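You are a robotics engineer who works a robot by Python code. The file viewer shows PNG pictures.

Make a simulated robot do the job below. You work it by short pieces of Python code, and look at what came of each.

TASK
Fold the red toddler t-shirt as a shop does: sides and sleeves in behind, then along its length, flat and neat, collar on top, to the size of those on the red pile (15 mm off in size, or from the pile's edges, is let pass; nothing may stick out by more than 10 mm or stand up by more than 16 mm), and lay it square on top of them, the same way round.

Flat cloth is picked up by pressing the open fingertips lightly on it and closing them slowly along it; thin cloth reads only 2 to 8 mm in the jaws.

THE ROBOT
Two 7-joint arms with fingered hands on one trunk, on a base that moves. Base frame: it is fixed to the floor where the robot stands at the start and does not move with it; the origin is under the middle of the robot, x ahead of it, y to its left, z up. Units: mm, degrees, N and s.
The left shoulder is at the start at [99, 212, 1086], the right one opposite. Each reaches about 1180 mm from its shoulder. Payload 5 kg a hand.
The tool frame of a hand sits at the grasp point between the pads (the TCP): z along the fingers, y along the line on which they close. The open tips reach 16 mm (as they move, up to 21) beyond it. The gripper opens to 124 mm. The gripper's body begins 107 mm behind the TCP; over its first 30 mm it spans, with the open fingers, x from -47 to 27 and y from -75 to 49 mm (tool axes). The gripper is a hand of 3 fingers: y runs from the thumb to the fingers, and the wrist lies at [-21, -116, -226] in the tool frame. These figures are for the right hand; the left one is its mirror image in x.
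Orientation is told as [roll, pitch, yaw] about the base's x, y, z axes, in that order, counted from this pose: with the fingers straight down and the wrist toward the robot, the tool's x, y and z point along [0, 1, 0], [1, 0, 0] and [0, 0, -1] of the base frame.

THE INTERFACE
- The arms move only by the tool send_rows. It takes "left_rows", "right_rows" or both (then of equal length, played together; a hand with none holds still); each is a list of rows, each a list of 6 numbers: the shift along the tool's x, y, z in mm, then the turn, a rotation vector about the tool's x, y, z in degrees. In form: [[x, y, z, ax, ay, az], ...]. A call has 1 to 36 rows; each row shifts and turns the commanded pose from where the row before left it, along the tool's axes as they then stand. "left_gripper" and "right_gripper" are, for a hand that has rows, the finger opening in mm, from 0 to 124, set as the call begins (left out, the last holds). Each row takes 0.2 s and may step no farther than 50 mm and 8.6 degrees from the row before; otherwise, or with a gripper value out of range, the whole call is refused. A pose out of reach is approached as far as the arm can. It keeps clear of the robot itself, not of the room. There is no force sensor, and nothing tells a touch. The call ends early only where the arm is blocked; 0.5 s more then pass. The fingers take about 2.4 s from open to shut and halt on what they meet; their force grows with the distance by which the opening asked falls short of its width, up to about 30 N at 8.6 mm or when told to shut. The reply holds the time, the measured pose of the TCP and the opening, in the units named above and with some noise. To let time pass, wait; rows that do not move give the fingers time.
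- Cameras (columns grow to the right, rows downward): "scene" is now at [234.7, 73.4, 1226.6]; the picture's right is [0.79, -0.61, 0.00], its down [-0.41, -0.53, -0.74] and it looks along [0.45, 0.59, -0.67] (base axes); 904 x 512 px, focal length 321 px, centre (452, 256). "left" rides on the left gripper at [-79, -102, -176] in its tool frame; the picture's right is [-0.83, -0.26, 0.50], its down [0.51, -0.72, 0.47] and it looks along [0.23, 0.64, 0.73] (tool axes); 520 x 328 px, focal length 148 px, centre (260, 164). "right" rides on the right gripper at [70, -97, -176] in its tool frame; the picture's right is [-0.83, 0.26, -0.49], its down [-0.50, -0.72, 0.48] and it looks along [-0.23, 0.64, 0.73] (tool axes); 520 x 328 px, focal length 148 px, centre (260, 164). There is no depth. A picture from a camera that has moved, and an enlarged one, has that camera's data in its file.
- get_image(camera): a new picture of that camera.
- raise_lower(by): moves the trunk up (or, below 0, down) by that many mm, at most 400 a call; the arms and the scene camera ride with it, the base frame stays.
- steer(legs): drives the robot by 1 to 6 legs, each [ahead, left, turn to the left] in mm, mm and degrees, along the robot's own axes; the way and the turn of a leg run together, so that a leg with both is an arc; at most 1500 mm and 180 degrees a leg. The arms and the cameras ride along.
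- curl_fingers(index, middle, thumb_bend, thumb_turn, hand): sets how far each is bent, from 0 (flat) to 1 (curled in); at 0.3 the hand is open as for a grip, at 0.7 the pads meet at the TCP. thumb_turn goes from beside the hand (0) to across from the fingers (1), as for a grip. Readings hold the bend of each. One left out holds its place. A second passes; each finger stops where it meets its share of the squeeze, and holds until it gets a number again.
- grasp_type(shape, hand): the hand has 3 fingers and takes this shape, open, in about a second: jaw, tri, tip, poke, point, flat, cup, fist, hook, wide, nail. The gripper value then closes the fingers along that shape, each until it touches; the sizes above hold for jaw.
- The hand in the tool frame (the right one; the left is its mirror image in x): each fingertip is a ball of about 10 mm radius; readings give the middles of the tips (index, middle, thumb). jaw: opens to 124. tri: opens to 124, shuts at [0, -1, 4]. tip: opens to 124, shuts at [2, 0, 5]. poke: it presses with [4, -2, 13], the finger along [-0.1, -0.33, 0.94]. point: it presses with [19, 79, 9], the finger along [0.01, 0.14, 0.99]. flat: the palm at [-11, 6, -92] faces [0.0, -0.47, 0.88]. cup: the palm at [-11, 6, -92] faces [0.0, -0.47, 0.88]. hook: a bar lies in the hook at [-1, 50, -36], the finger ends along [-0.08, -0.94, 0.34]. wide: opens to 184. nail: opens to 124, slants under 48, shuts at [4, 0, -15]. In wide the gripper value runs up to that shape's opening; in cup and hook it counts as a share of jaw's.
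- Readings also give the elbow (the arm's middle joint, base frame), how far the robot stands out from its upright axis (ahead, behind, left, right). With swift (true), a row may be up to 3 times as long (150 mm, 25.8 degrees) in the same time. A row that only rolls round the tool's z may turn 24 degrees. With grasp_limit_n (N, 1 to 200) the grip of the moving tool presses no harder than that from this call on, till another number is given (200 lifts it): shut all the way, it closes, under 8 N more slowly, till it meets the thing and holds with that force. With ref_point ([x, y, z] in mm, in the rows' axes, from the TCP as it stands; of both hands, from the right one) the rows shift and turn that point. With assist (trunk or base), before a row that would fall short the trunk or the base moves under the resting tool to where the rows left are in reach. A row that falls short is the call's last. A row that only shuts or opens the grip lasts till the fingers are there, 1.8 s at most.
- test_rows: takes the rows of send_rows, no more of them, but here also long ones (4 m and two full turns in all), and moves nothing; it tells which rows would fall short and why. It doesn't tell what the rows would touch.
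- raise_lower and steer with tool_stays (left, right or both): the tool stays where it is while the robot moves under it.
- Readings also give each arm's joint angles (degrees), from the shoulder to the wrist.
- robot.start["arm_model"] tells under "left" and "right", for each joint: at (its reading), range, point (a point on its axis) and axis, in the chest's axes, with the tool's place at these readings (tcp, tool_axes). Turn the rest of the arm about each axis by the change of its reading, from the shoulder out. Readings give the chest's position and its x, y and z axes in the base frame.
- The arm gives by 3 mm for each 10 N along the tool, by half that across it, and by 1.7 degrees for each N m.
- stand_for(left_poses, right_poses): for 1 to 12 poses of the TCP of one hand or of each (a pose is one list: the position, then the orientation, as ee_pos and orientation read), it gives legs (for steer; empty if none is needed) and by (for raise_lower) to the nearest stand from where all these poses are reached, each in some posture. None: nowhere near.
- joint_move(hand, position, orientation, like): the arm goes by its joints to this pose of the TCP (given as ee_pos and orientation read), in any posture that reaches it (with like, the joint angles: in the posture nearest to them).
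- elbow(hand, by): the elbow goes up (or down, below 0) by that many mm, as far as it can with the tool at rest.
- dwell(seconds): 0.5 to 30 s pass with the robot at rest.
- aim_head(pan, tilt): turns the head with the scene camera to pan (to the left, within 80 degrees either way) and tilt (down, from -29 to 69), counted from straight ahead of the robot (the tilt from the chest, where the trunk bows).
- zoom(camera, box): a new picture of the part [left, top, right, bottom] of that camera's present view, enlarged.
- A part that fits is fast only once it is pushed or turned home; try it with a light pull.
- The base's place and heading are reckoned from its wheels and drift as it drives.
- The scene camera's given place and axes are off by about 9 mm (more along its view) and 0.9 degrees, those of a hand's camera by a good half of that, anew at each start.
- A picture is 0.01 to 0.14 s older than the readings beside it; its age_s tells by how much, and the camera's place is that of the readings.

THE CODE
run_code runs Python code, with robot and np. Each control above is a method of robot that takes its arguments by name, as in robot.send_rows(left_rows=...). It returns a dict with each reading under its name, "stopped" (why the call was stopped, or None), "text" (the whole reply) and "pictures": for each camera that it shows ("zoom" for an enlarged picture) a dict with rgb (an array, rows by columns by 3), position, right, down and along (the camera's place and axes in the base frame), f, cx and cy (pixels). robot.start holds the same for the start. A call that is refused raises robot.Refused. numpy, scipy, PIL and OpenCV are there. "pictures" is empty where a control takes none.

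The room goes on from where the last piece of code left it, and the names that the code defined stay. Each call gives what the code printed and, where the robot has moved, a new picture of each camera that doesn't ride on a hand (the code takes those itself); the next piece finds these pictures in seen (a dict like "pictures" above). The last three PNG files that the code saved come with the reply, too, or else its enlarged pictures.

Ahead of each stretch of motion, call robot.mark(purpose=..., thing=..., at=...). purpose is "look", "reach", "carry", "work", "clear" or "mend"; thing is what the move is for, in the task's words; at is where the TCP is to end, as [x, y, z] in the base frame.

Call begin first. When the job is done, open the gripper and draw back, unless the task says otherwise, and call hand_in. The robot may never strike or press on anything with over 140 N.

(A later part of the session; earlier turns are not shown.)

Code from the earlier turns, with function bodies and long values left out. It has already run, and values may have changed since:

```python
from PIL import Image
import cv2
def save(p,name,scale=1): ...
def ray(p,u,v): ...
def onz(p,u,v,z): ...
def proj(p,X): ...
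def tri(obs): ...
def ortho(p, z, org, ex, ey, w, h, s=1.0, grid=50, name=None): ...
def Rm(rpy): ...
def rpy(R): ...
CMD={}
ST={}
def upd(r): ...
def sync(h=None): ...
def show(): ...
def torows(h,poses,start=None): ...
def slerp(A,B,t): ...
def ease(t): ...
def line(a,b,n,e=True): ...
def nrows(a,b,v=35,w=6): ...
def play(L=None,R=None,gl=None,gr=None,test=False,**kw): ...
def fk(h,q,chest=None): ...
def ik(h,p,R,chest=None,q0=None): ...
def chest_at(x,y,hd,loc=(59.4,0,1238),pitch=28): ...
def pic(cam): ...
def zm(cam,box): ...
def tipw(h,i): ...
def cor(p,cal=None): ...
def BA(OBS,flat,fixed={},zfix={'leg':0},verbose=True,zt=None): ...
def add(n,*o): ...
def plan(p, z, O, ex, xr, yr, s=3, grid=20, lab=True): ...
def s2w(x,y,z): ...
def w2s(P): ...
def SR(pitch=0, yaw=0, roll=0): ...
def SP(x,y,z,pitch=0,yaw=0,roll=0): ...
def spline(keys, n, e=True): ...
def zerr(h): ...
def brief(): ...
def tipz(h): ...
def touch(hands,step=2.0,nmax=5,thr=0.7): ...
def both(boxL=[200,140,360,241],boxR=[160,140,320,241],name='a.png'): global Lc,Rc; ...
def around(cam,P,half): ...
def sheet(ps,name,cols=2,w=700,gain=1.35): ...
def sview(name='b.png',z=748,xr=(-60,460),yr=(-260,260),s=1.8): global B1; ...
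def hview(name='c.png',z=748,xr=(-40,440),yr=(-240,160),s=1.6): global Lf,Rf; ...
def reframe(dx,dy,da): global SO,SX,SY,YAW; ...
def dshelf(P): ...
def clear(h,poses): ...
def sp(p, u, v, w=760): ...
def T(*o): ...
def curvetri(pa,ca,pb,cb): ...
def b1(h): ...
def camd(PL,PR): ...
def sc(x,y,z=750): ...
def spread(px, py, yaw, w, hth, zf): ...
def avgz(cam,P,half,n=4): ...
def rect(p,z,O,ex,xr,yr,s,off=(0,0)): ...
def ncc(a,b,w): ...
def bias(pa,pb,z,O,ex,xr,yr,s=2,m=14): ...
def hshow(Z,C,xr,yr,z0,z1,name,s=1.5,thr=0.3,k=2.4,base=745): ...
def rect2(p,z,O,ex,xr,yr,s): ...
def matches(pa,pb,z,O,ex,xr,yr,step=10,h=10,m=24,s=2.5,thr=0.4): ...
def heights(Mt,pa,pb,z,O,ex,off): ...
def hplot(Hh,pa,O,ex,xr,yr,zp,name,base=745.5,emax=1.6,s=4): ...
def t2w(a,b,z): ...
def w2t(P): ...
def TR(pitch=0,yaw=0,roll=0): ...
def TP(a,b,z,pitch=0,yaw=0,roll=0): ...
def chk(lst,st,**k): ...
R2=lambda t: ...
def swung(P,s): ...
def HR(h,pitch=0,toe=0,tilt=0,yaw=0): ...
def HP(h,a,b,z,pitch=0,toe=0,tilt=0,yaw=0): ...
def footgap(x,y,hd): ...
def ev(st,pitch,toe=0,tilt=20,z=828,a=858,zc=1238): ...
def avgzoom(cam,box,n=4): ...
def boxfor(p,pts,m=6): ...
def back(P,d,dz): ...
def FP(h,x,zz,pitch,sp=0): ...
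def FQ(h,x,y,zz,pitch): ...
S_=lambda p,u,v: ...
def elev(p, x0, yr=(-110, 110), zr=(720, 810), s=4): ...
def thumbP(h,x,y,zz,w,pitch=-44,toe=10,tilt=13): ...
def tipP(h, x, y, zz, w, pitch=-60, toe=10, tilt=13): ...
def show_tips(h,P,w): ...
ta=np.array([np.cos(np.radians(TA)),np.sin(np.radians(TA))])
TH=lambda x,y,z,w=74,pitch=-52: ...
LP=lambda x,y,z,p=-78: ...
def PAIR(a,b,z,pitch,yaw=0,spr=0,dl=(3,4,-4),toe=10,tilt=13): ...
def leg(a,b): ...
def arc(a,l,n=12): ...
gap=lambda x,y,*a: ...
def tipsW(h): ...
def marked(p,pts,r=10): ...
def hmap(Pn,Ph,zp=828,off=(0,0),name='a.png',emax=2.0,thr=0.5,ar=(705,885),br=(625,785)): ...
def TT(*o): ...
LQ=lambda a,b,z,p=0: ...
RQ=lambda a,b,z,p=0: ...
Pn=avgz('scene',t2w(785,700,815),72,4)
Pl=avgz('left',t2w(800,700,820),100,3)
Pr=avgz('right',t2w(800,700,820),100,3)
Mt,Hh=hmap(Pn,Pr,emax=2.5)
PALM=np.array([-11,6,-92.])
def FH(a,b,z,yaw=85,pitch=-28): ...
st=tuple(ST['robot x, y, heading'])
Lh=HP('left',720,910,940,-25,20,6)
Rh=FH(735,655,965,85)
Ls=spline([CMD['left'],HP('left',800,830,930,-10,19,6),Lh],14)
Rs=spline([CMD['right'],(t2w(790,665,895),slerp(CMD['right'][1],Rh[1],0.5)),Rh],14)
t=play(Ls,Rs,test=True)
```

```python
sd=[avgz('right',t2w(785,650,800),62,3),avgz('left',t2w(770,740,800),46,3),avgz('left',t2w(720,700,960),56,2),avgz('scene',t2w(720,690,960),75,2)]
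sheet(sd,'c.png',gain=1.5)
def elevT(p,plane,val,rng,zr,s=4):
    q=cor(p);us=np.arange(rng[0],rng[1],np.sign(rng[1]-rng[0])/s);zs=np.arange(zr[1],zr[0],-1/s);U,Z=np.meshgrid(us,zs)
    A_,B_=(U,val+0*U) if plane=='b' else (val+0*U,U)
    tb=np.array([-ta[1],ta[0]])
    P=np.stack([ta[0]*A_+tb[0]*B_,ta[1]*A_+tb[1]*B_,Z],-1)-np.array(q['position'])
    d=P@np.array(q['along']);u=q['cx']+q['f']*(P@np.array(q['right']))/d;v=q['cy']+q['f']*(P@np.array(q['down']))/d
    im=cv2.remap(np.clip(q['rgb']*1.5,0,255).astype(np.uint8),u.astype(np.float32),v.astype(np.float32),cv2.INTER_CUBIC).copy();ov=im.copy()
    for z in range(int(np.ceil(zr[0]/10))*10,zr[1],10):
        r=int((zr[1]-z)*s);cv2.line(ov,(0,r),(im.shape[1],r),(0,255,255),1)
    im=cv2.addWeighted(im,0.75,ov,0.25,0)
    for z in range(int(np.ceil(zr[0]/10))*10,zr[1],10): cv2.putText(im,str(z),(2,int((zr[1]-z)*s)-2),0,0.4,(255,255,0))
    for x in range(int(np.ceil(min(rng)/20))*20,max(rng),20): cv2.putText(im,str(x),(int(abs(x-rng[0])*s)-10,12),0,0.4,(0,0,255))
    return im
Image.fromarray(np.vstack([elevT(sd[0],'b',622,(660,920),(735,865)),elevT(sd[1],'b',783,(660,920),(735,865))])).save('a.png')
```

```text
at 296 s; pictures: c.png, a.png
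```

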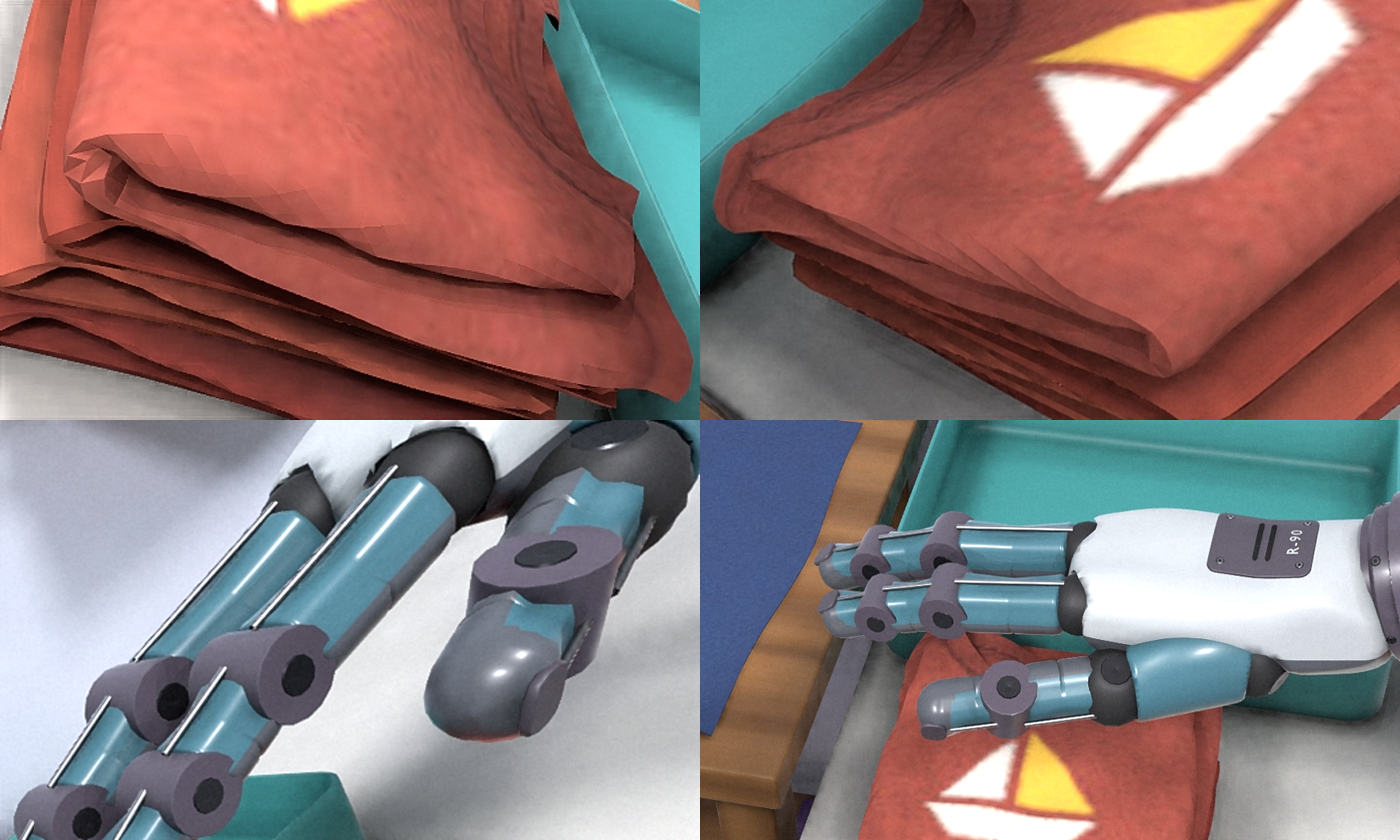

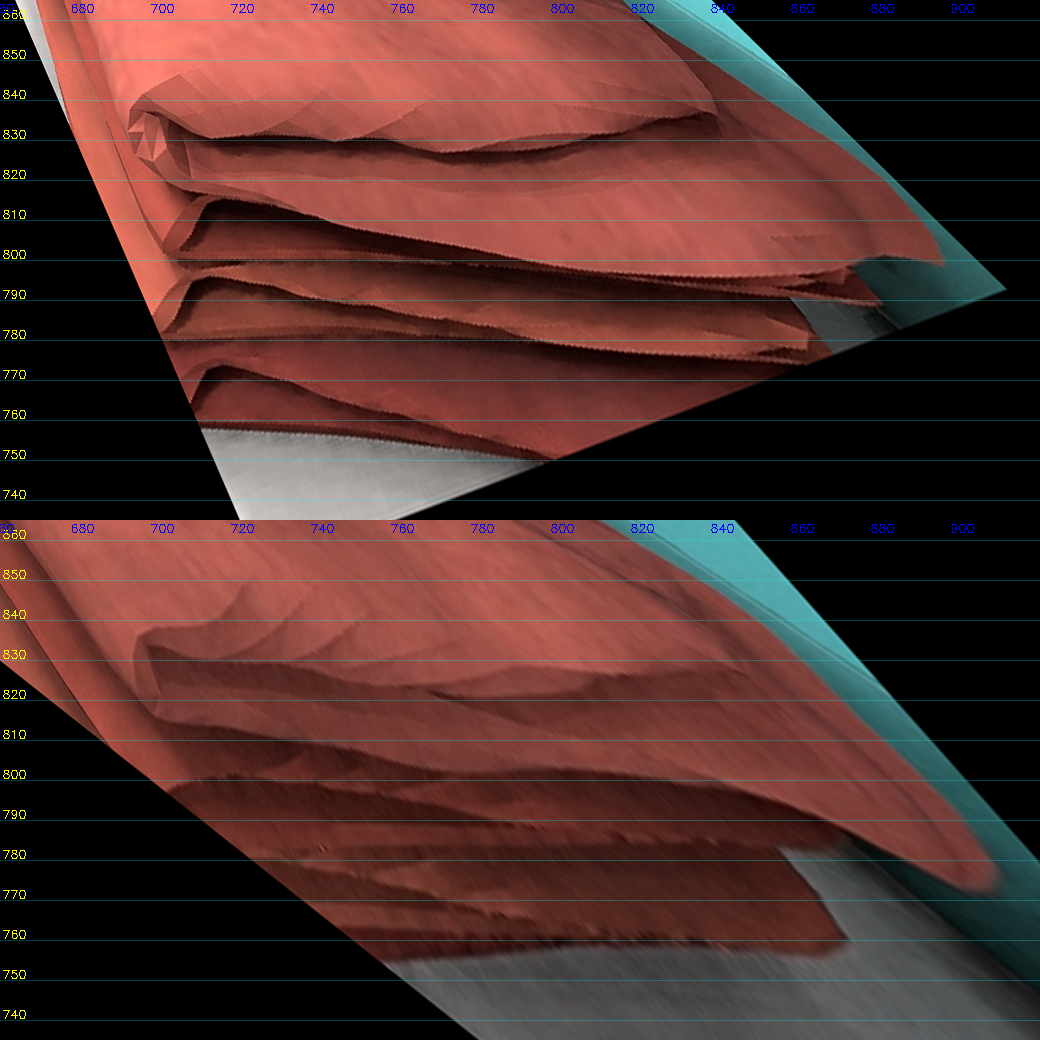

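```python
Lz=avgz('left',t2w(770,750,800),66,4)
print(w2t(cor(Lz)['position']))
known=[t2w(681,838,745.5)]
# print corners from the last scene+right stereo (plan at 820 of the scene, heights from the map)
def fromplan(a,b,zp,z):
    o=np.array(cor(Pn)['position']);P=t2w(a,b,zp);return o+(P-o)*(z-o[2])/(zp-o[2])
known+=[fromplan(748,756.5,820,836),fromplan(751,669.5,820,834),fromplan(805,711,820,831),fromplan(729,740,820,836)]
im=marked(Lz,known,r=1.5)['rgb']
for z in (790,800,810,820):
    for a,b in [(845,788),(860,785.5),(872,778),(884,769),(887.5,761),(882,744)]:
        u,v=proj(cor(Lz),fromplan(a,b,820,z));cv2.circle(im,(int(u),int(v)),1,{790:(0,0,255),800:(0,255,255),810:(255,255,0),820:(255,255,255)}[z],-1)
Image.fromarray(im).resize((1300,820),Image.BICUBIC).save('a.png')
```

```text
[ 535.14  890.99 1054.91]
at 296 s; pictures: a.png
```

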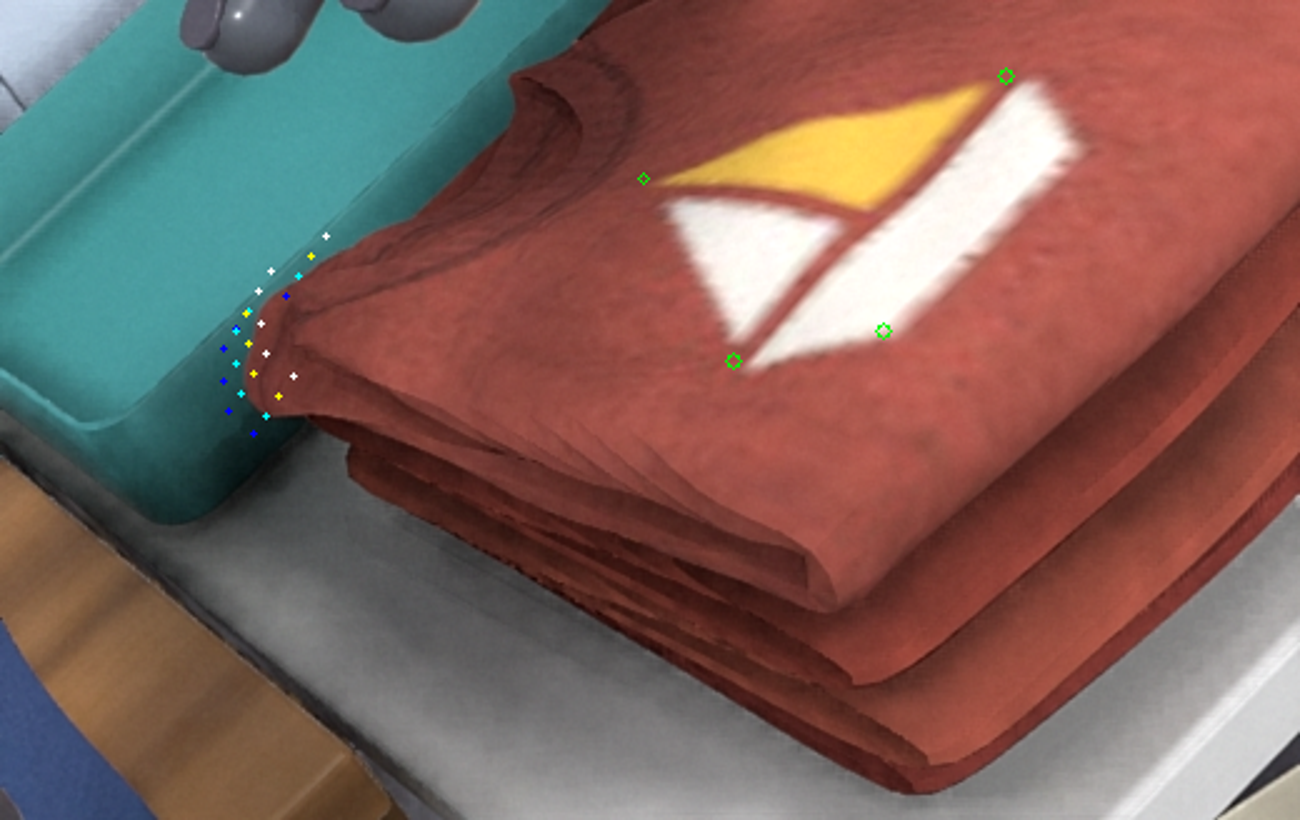

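```python
robot.mark(purpose='work',thing='folded red toddler t-shirt, pat it flat',at=[float(v) for v in FH(765,662,830,85,-32)[0]])
e0=ST['right_ee_pos'][2]-CMD['right'][0][2]
Rs=spline([CMD['right'],FH(763,662,890,85,-32),FH(765,662,860,85,-32),FH(765,662,840,85,-32)],9)
play(None,Rs)
def rep(): print('palm z',round(w2t(CMD['right'][0]+CMD['right'][1]@PALM)[2],1),'give',round(ST['right_ee_pos'][2]-CMD['right'][0][2]-e0,1),'ori',np.round(np.array(ST['right_orientation'])-rpy(CMD['right'][1]),1),[w2t(p).round().tolist() for p in tipsW('right')])
rep()
sheet([around('scene',t2w(750,680,830),90),around('left',t2w(750,720,820),50),around('right',t2w(740,680,820),80)],'c.png',gain=1.5)
```

```text
palm z 840.0 give -0.8 ori [-0.2 -0.1  0.1] [[749.0, 792.0, 848.0], [782.0, 803.0, 848.0], [709.0, 739.0, 844.0]]
at 299 s; pictures: scene, c.png
```

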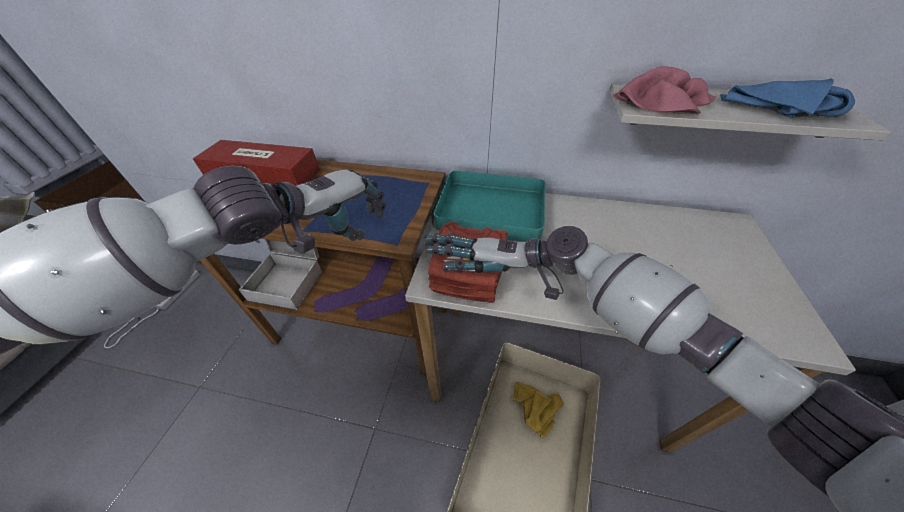

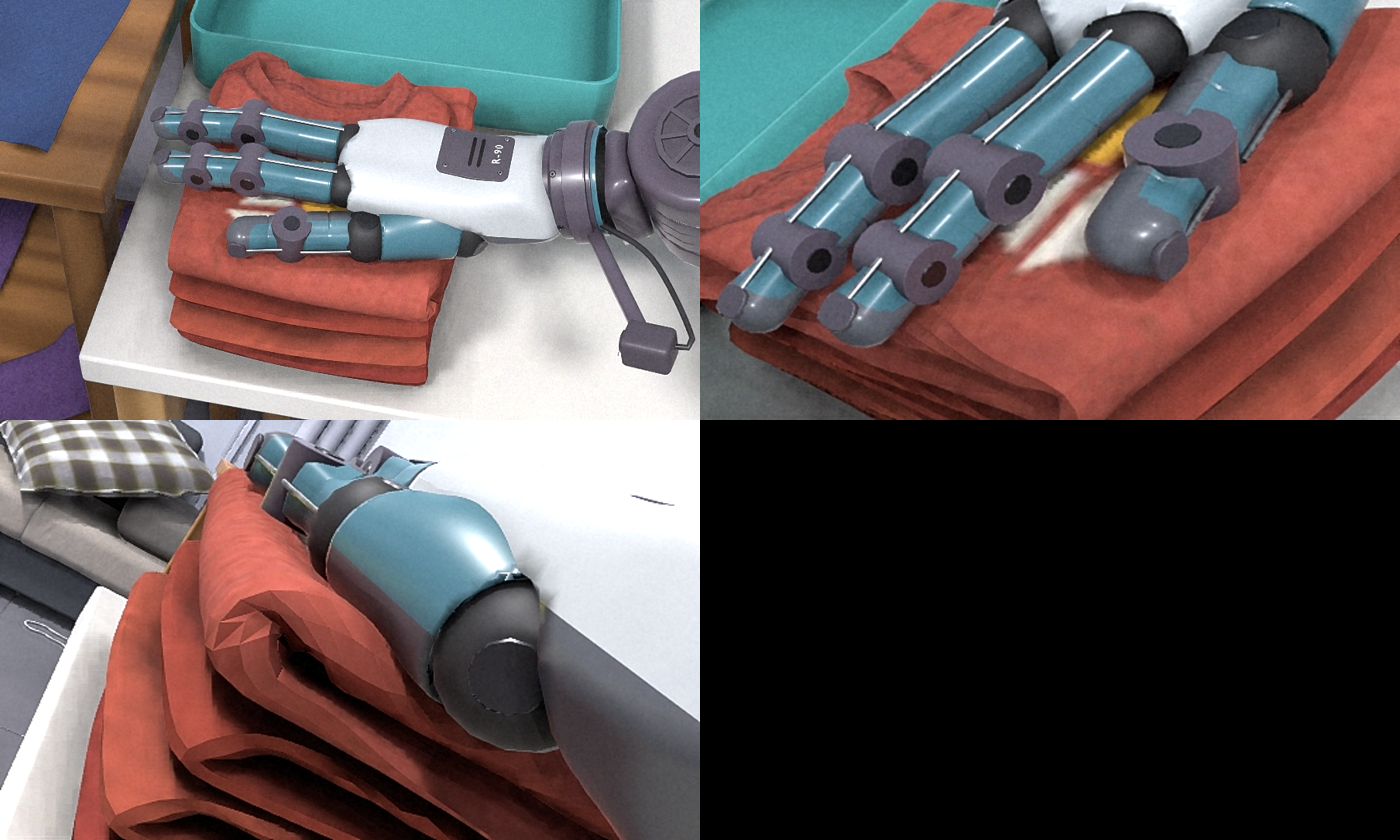

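```python
play(None,[FH(765,662,836,85,-30),FH(765,662,832,85,-28.5),FH(765,662,829,85,-28)]);rep()
z=829
while ST['right_ee_pos'][2]-CMD['right'][0][2]-e0<3 and z>814:
    z-=4;play(None,[FH(765,662,z,85,-28)]);rep()
sheet([around('scene',t2w(750,680,830),90),around('left',t2w(750,720,820),50),around('right',t2w(740,680,815),80)],'c.png',gain=1.5)
```

```text
palm z 829.0 give 0.1 ori [ 0.2  0.1 -0.2] [[750.0, 792.0, 829.0], [783.0, 802.0, 828.0], [710.0, 738.0, 831.0]]
palm z 825.0 give 1.0 ori [ 0.2  0.  -0.2] [[749.0, 792.0, 826.0], [782.0, 803.0, 825.0], [709.0, 739.0, 828.0]]
palm z 821.0 give 2.6 ori [ 0.4  0.1 -0.2] [[749.0, 792.0, 824.0], [782.0, 803.0, 823.0], [707.0, 739.0, 824.0]]
palm z 817.0 give 5.9 ori [ 0.4  0.1 -0.4] [[748.0, 792.0, 821.0], [782.0, 803.0, 822.0], [707.0, 740.0, 824.0]]
at 302 s; pictures: scene, c.png
```

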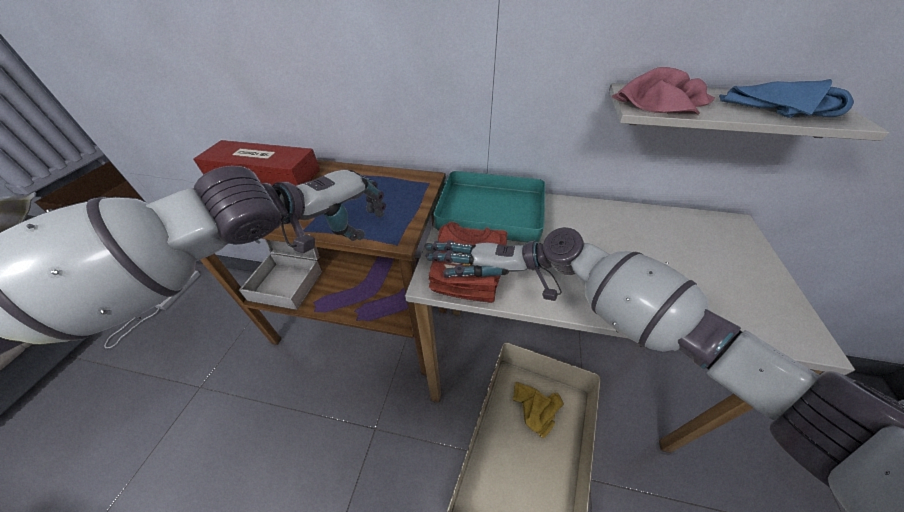

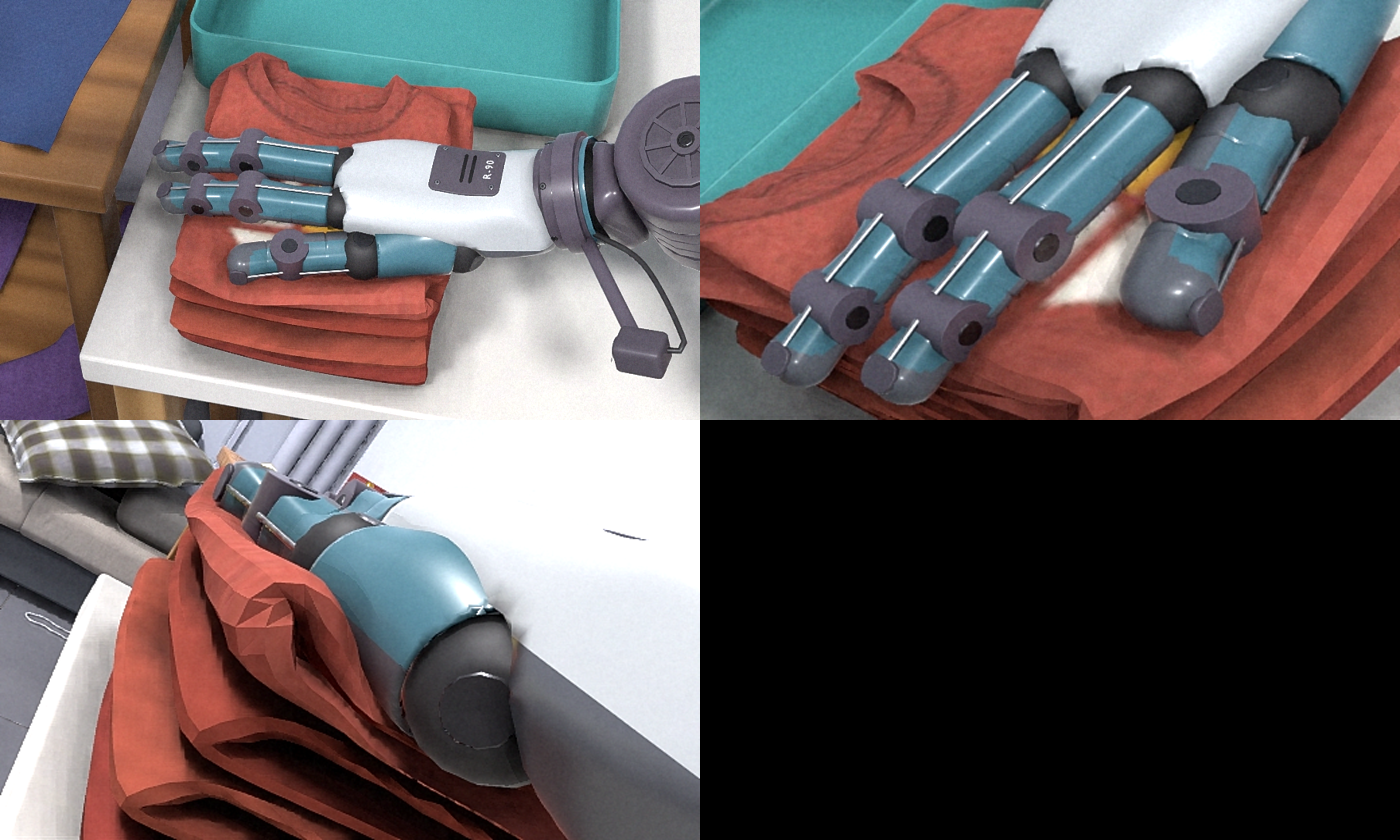

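```python
P0=CMD['right']
play(None,[P0,P0,P0]+[FH(765,662,z,85,-28) for z in (822,830,842,858,875,886)])
cR=avgz('right',t2w(770,680,815),75,3);cL=avgz('left',t2w(770,740,800),46,3)
sheet([around('scene',t2w(750,680,830),90),cL,cR,sd[1]],'c.png',gain=1.5)
print(w2t(cR['position']))
Image.fromarray(np.vstack([elevT(cR,'b',625,(660,920),(760,880)),elevT(cR,'b',705,(660,920),(760,880))])).save('a.png')
```

```text
[671.55 537.45 904.1 ]
at 304 s; pictures: scene, c.png, a.png
```

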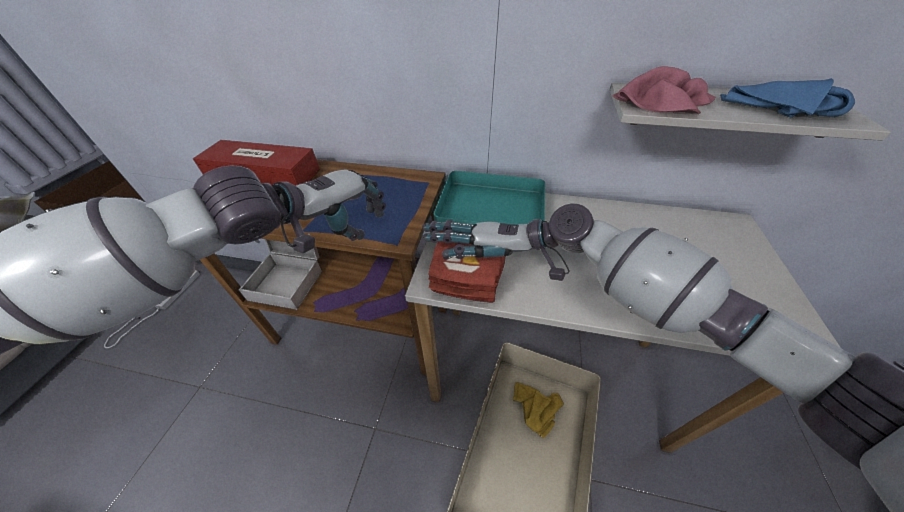

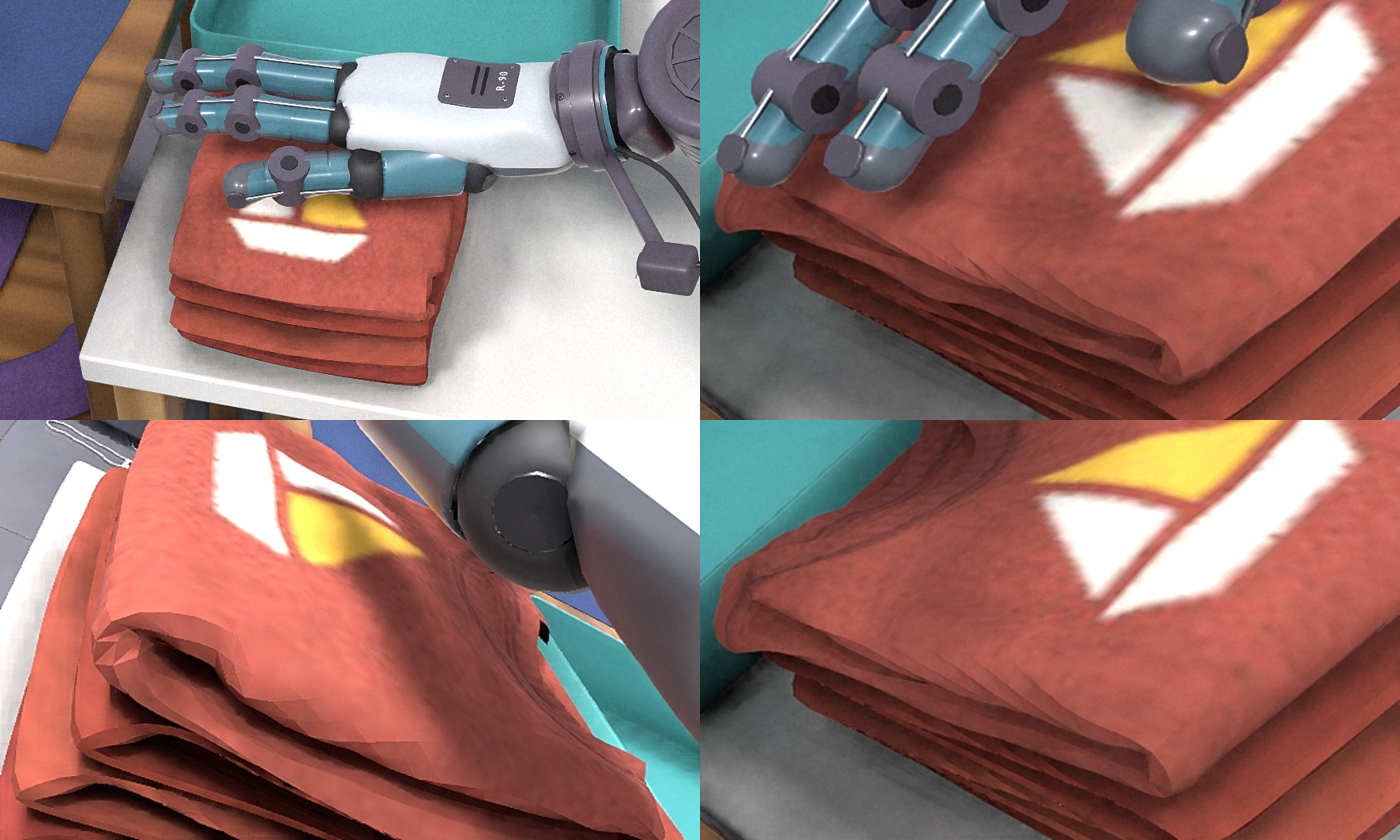

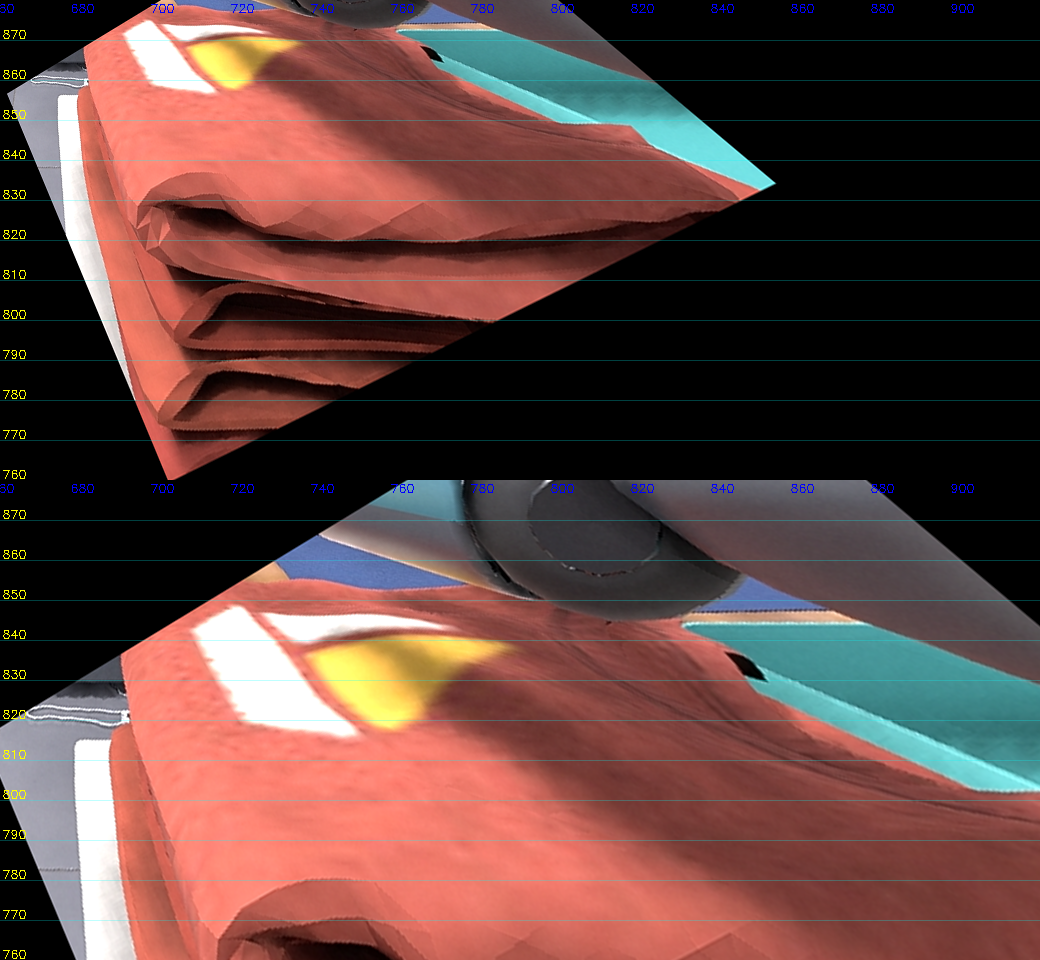

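```python
robot.mark(purpose='work',thing='fold of the red toddler t-shirt, pat it flat',at=[float(v) for v in FH(752,688,821,88,-27)[0]])
Rs=spline([CMD['right'],FH(754,684,868,88,-27),FH(752,688,845,88,-27),FH(752,688,821,88,-27)],8)
print([w2t(Rs[-1][0]+Rs[-1][1]@np.array(t)).round().tolist() for t in ST['right_fingertips']])
play(None,Rs+[Rs[-1]]*2);rep()
sheet([around('scene',t2w(750,680,830),90),around('left',t2w(750,720,820),50),around('right',t2w(730,700,815),80)],'c.png',gain=1.5)
```

```text
[[729.0, 816.0, 817.0], [762.0, 830.0, 817.0], [690.0, 762.0, 819.0]]
palm z 821.0 give 1.8 ori [0.  0.2 0. ] [[729.0, 818.0, 820.0], [762.0, 830.0, 819.0], [692.0, 762.0, 822.0]]
at 306 s; pictures: scene, c.png
```

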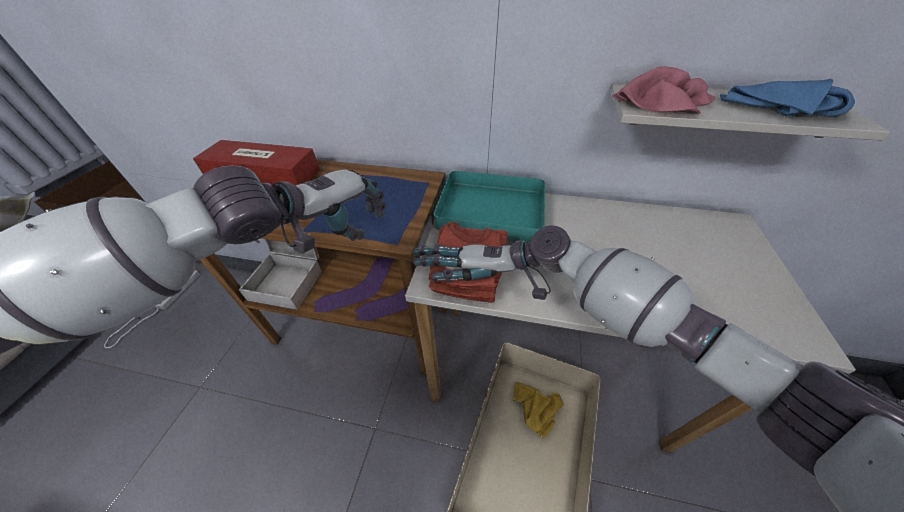

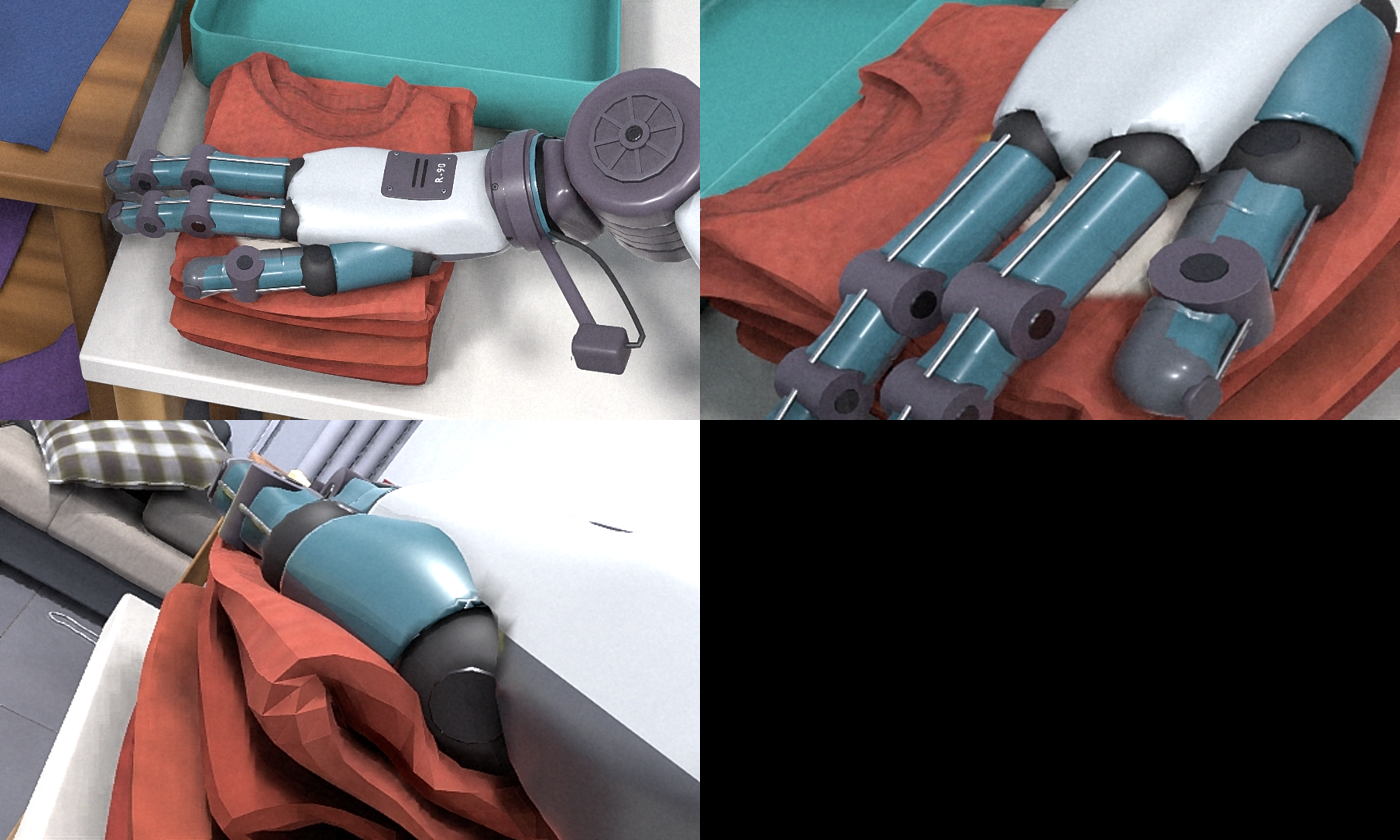

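```python
robot.mark(purpose='clear',thing='folded red toddler t-shirt',at=[float(v) for v in FH(720,500,1000,70,-20)[0]])
up=[FH(752,688,z,88,-27) for z in (826,836,852,872)]
Rs=up+spline([up[-1],FH(750,660,925,85,-26),FH(735,580,985,78,-22),FH(720,500,1000,70,-20)],9,e=False)
t=play(None,Rs,test=True)
play(None,Rs)
Pn=avgz('scene',t2w(785,700,815),72,4)
cR=avgz('right',t2w(790,700,815),50,4);cL=avgz('left',t2w(780,730,810),50,4)
sheet([Pn,cL,cR],'c.png',gain=1.5)
Image.fromarray(plan(Pn,820,[0,0],ta,(660,940),(580,840),3.6)).save('b.png')
print(w2t(cR['position']))
```

```text
every row is in reach
right fingertips at the last pose, as now bent (base frame): [[457.0, 855.0, 981.0], [487.0, 869.0, 979.0], [424.0, 798.0, 990.0]]
[ 599.86  406.92 1038.1 ]
at 310 s; pictures: scene, c.png, b.png
```

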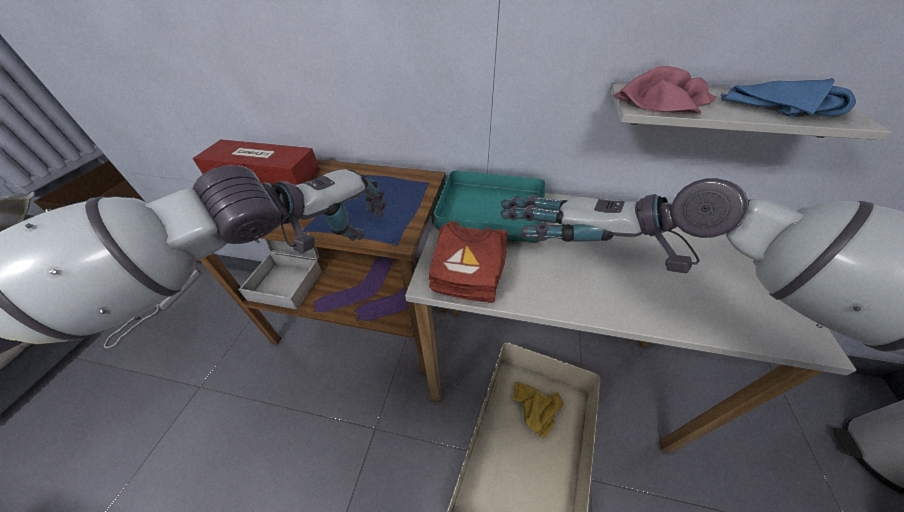

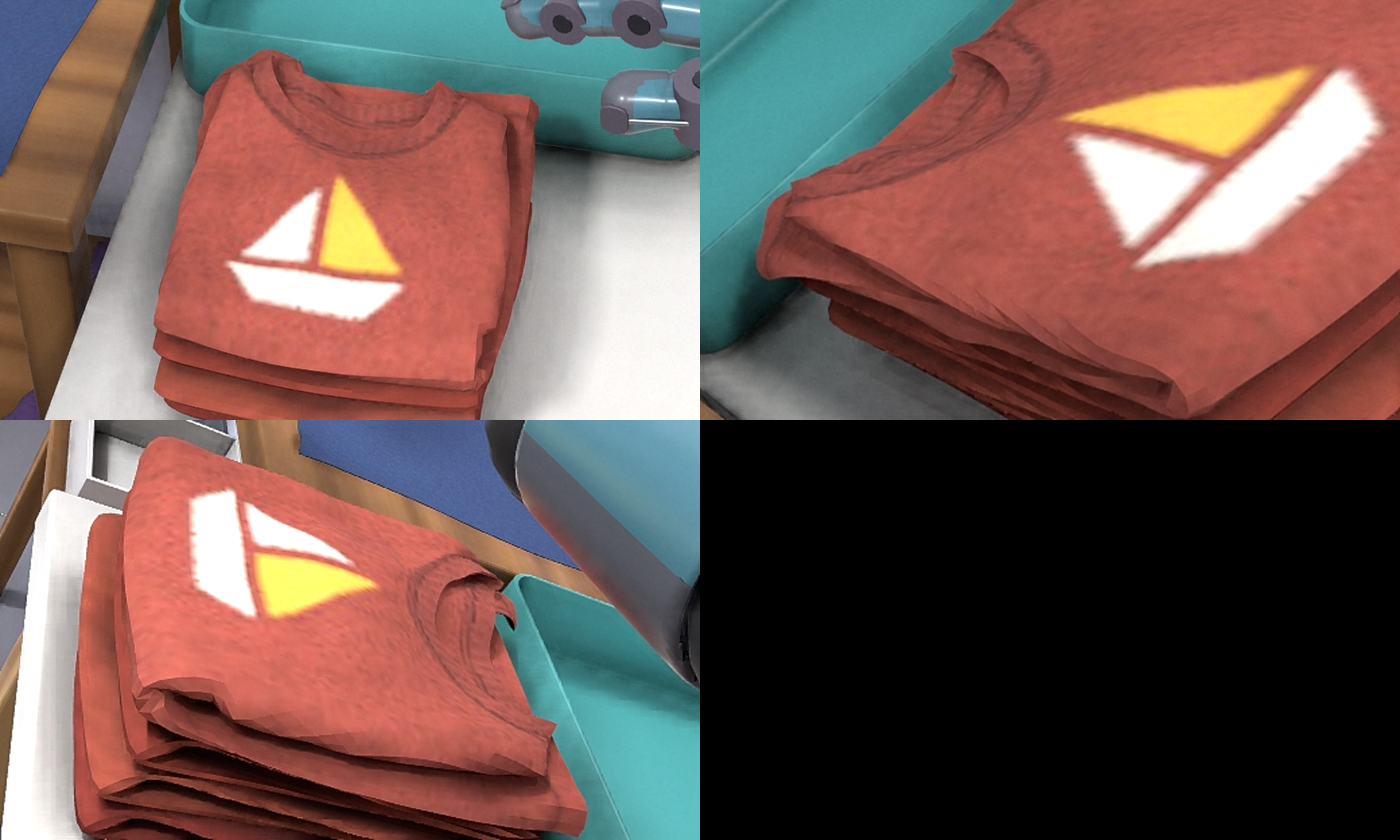

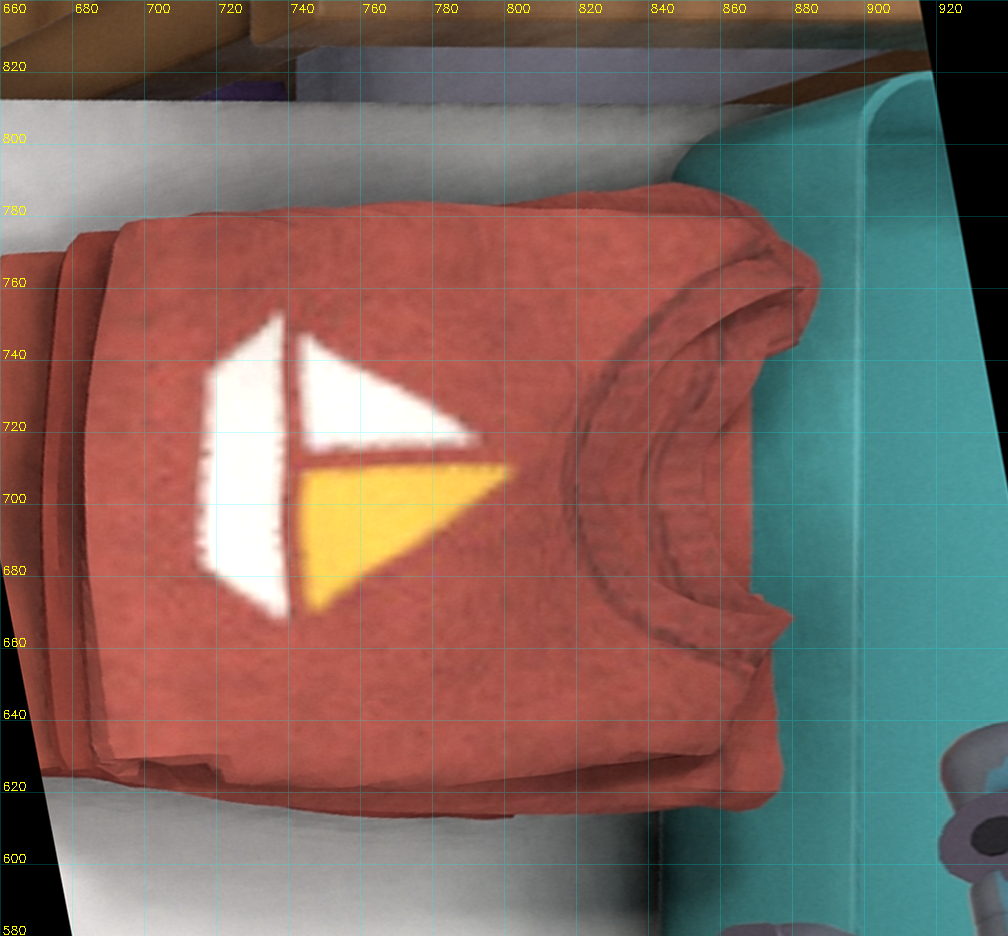

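```python
Mt,Hh=hmap(Pn,cR,zp=826,emax=3,thr=0.45);print(len(Hh),np.median(Hh[:,3]))
cz=[avgz('scene',t2w(875,765,815),22,4),avgz('right',t2w(880,760,815),15,5),avgz('left',t2w(875,775,810),17,5),avgz('right',t2w(865,640,810),22,4)]
sheet(cz,'c.png',gain=1.7)
```

```text
274 3.0691828217110197
at 310 s; pictures: a.png, c.png
```

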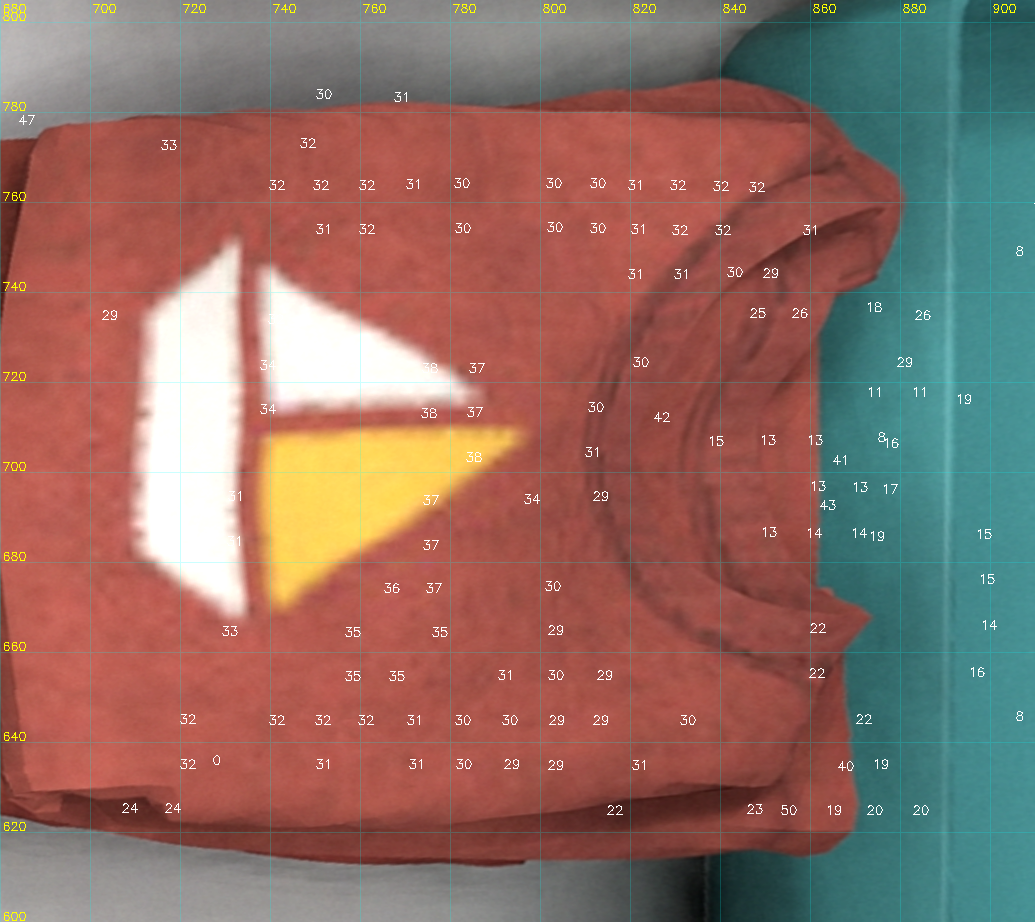

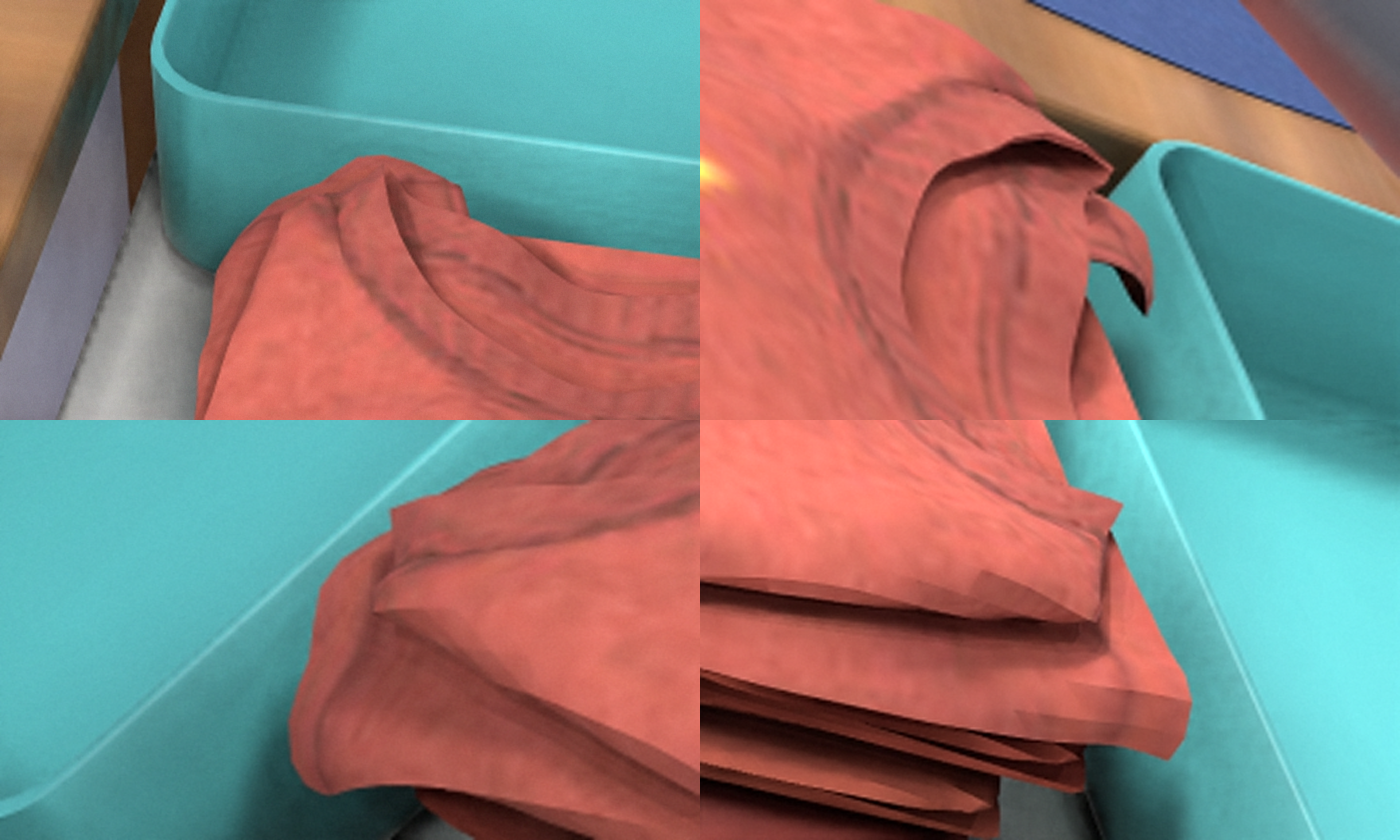

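```python
Lt,_=tri([S_(cz[0],384,176),S_(cz[1],413,168)]);print('L tip',w2t(Lt),_)
print('seam corner',TT(S_(cz[0],460,187),S_(cz[1],446,316)))
print('tray rim check',TT(S_(cz[0],162,60),S_(cz[1],468,150)))
u,v=proj(cor(cz[2]),Lt);H_,W_=cz[2]['rgb'].shape[:2];du,dv=392-u*700/W_,88-v*420/H_;print(du,dv)
for nm,sc,lc in [('shoulder',(281,215),(374,190)),('outer a',(232,252),(315,370)),('outer b',(255,218),(290,320)),('outer c',(215,275),(345,370)),('arch',(360,158),(322,160))]:
    print(nm,TT(S_(cz[0],*sc),S_(cz[2],lc[0]-du,lc[1]-dv)))
P2=avgz('scene',t2w(865,640,810),22,3)
sheet([P2,cz[3]],'c.png',gain=1.7)
```

```text
L tip [877.37 759.15 826.9 ] [2.707156758888097, 2.7071567588877983]
seam corner (array([893.7, 746.3, 810.4]), array([1.2, 1.2]))
tray rim check (array([936.9, 824.1, 797.8]), array([0.9, 0.9]))
16.998356624180417 26.434468783941277
shoulder (array([855.4, 777.1, 830.4]), array([1., 1.]))
outer a (array([873.3, 792.9, 802.4]), array([0.7, 0.7]))
outer b (array([880.3, 789.3, 806.3]), array([0.8, 0.8]))
outer c (array([860. , 793.3, 808.4]), array([1.2, 1.2]))
arch (array([891.5, 768.1, 815.8]), array([0.5, 0.5]))
at 310 s; pictures: c.png
```

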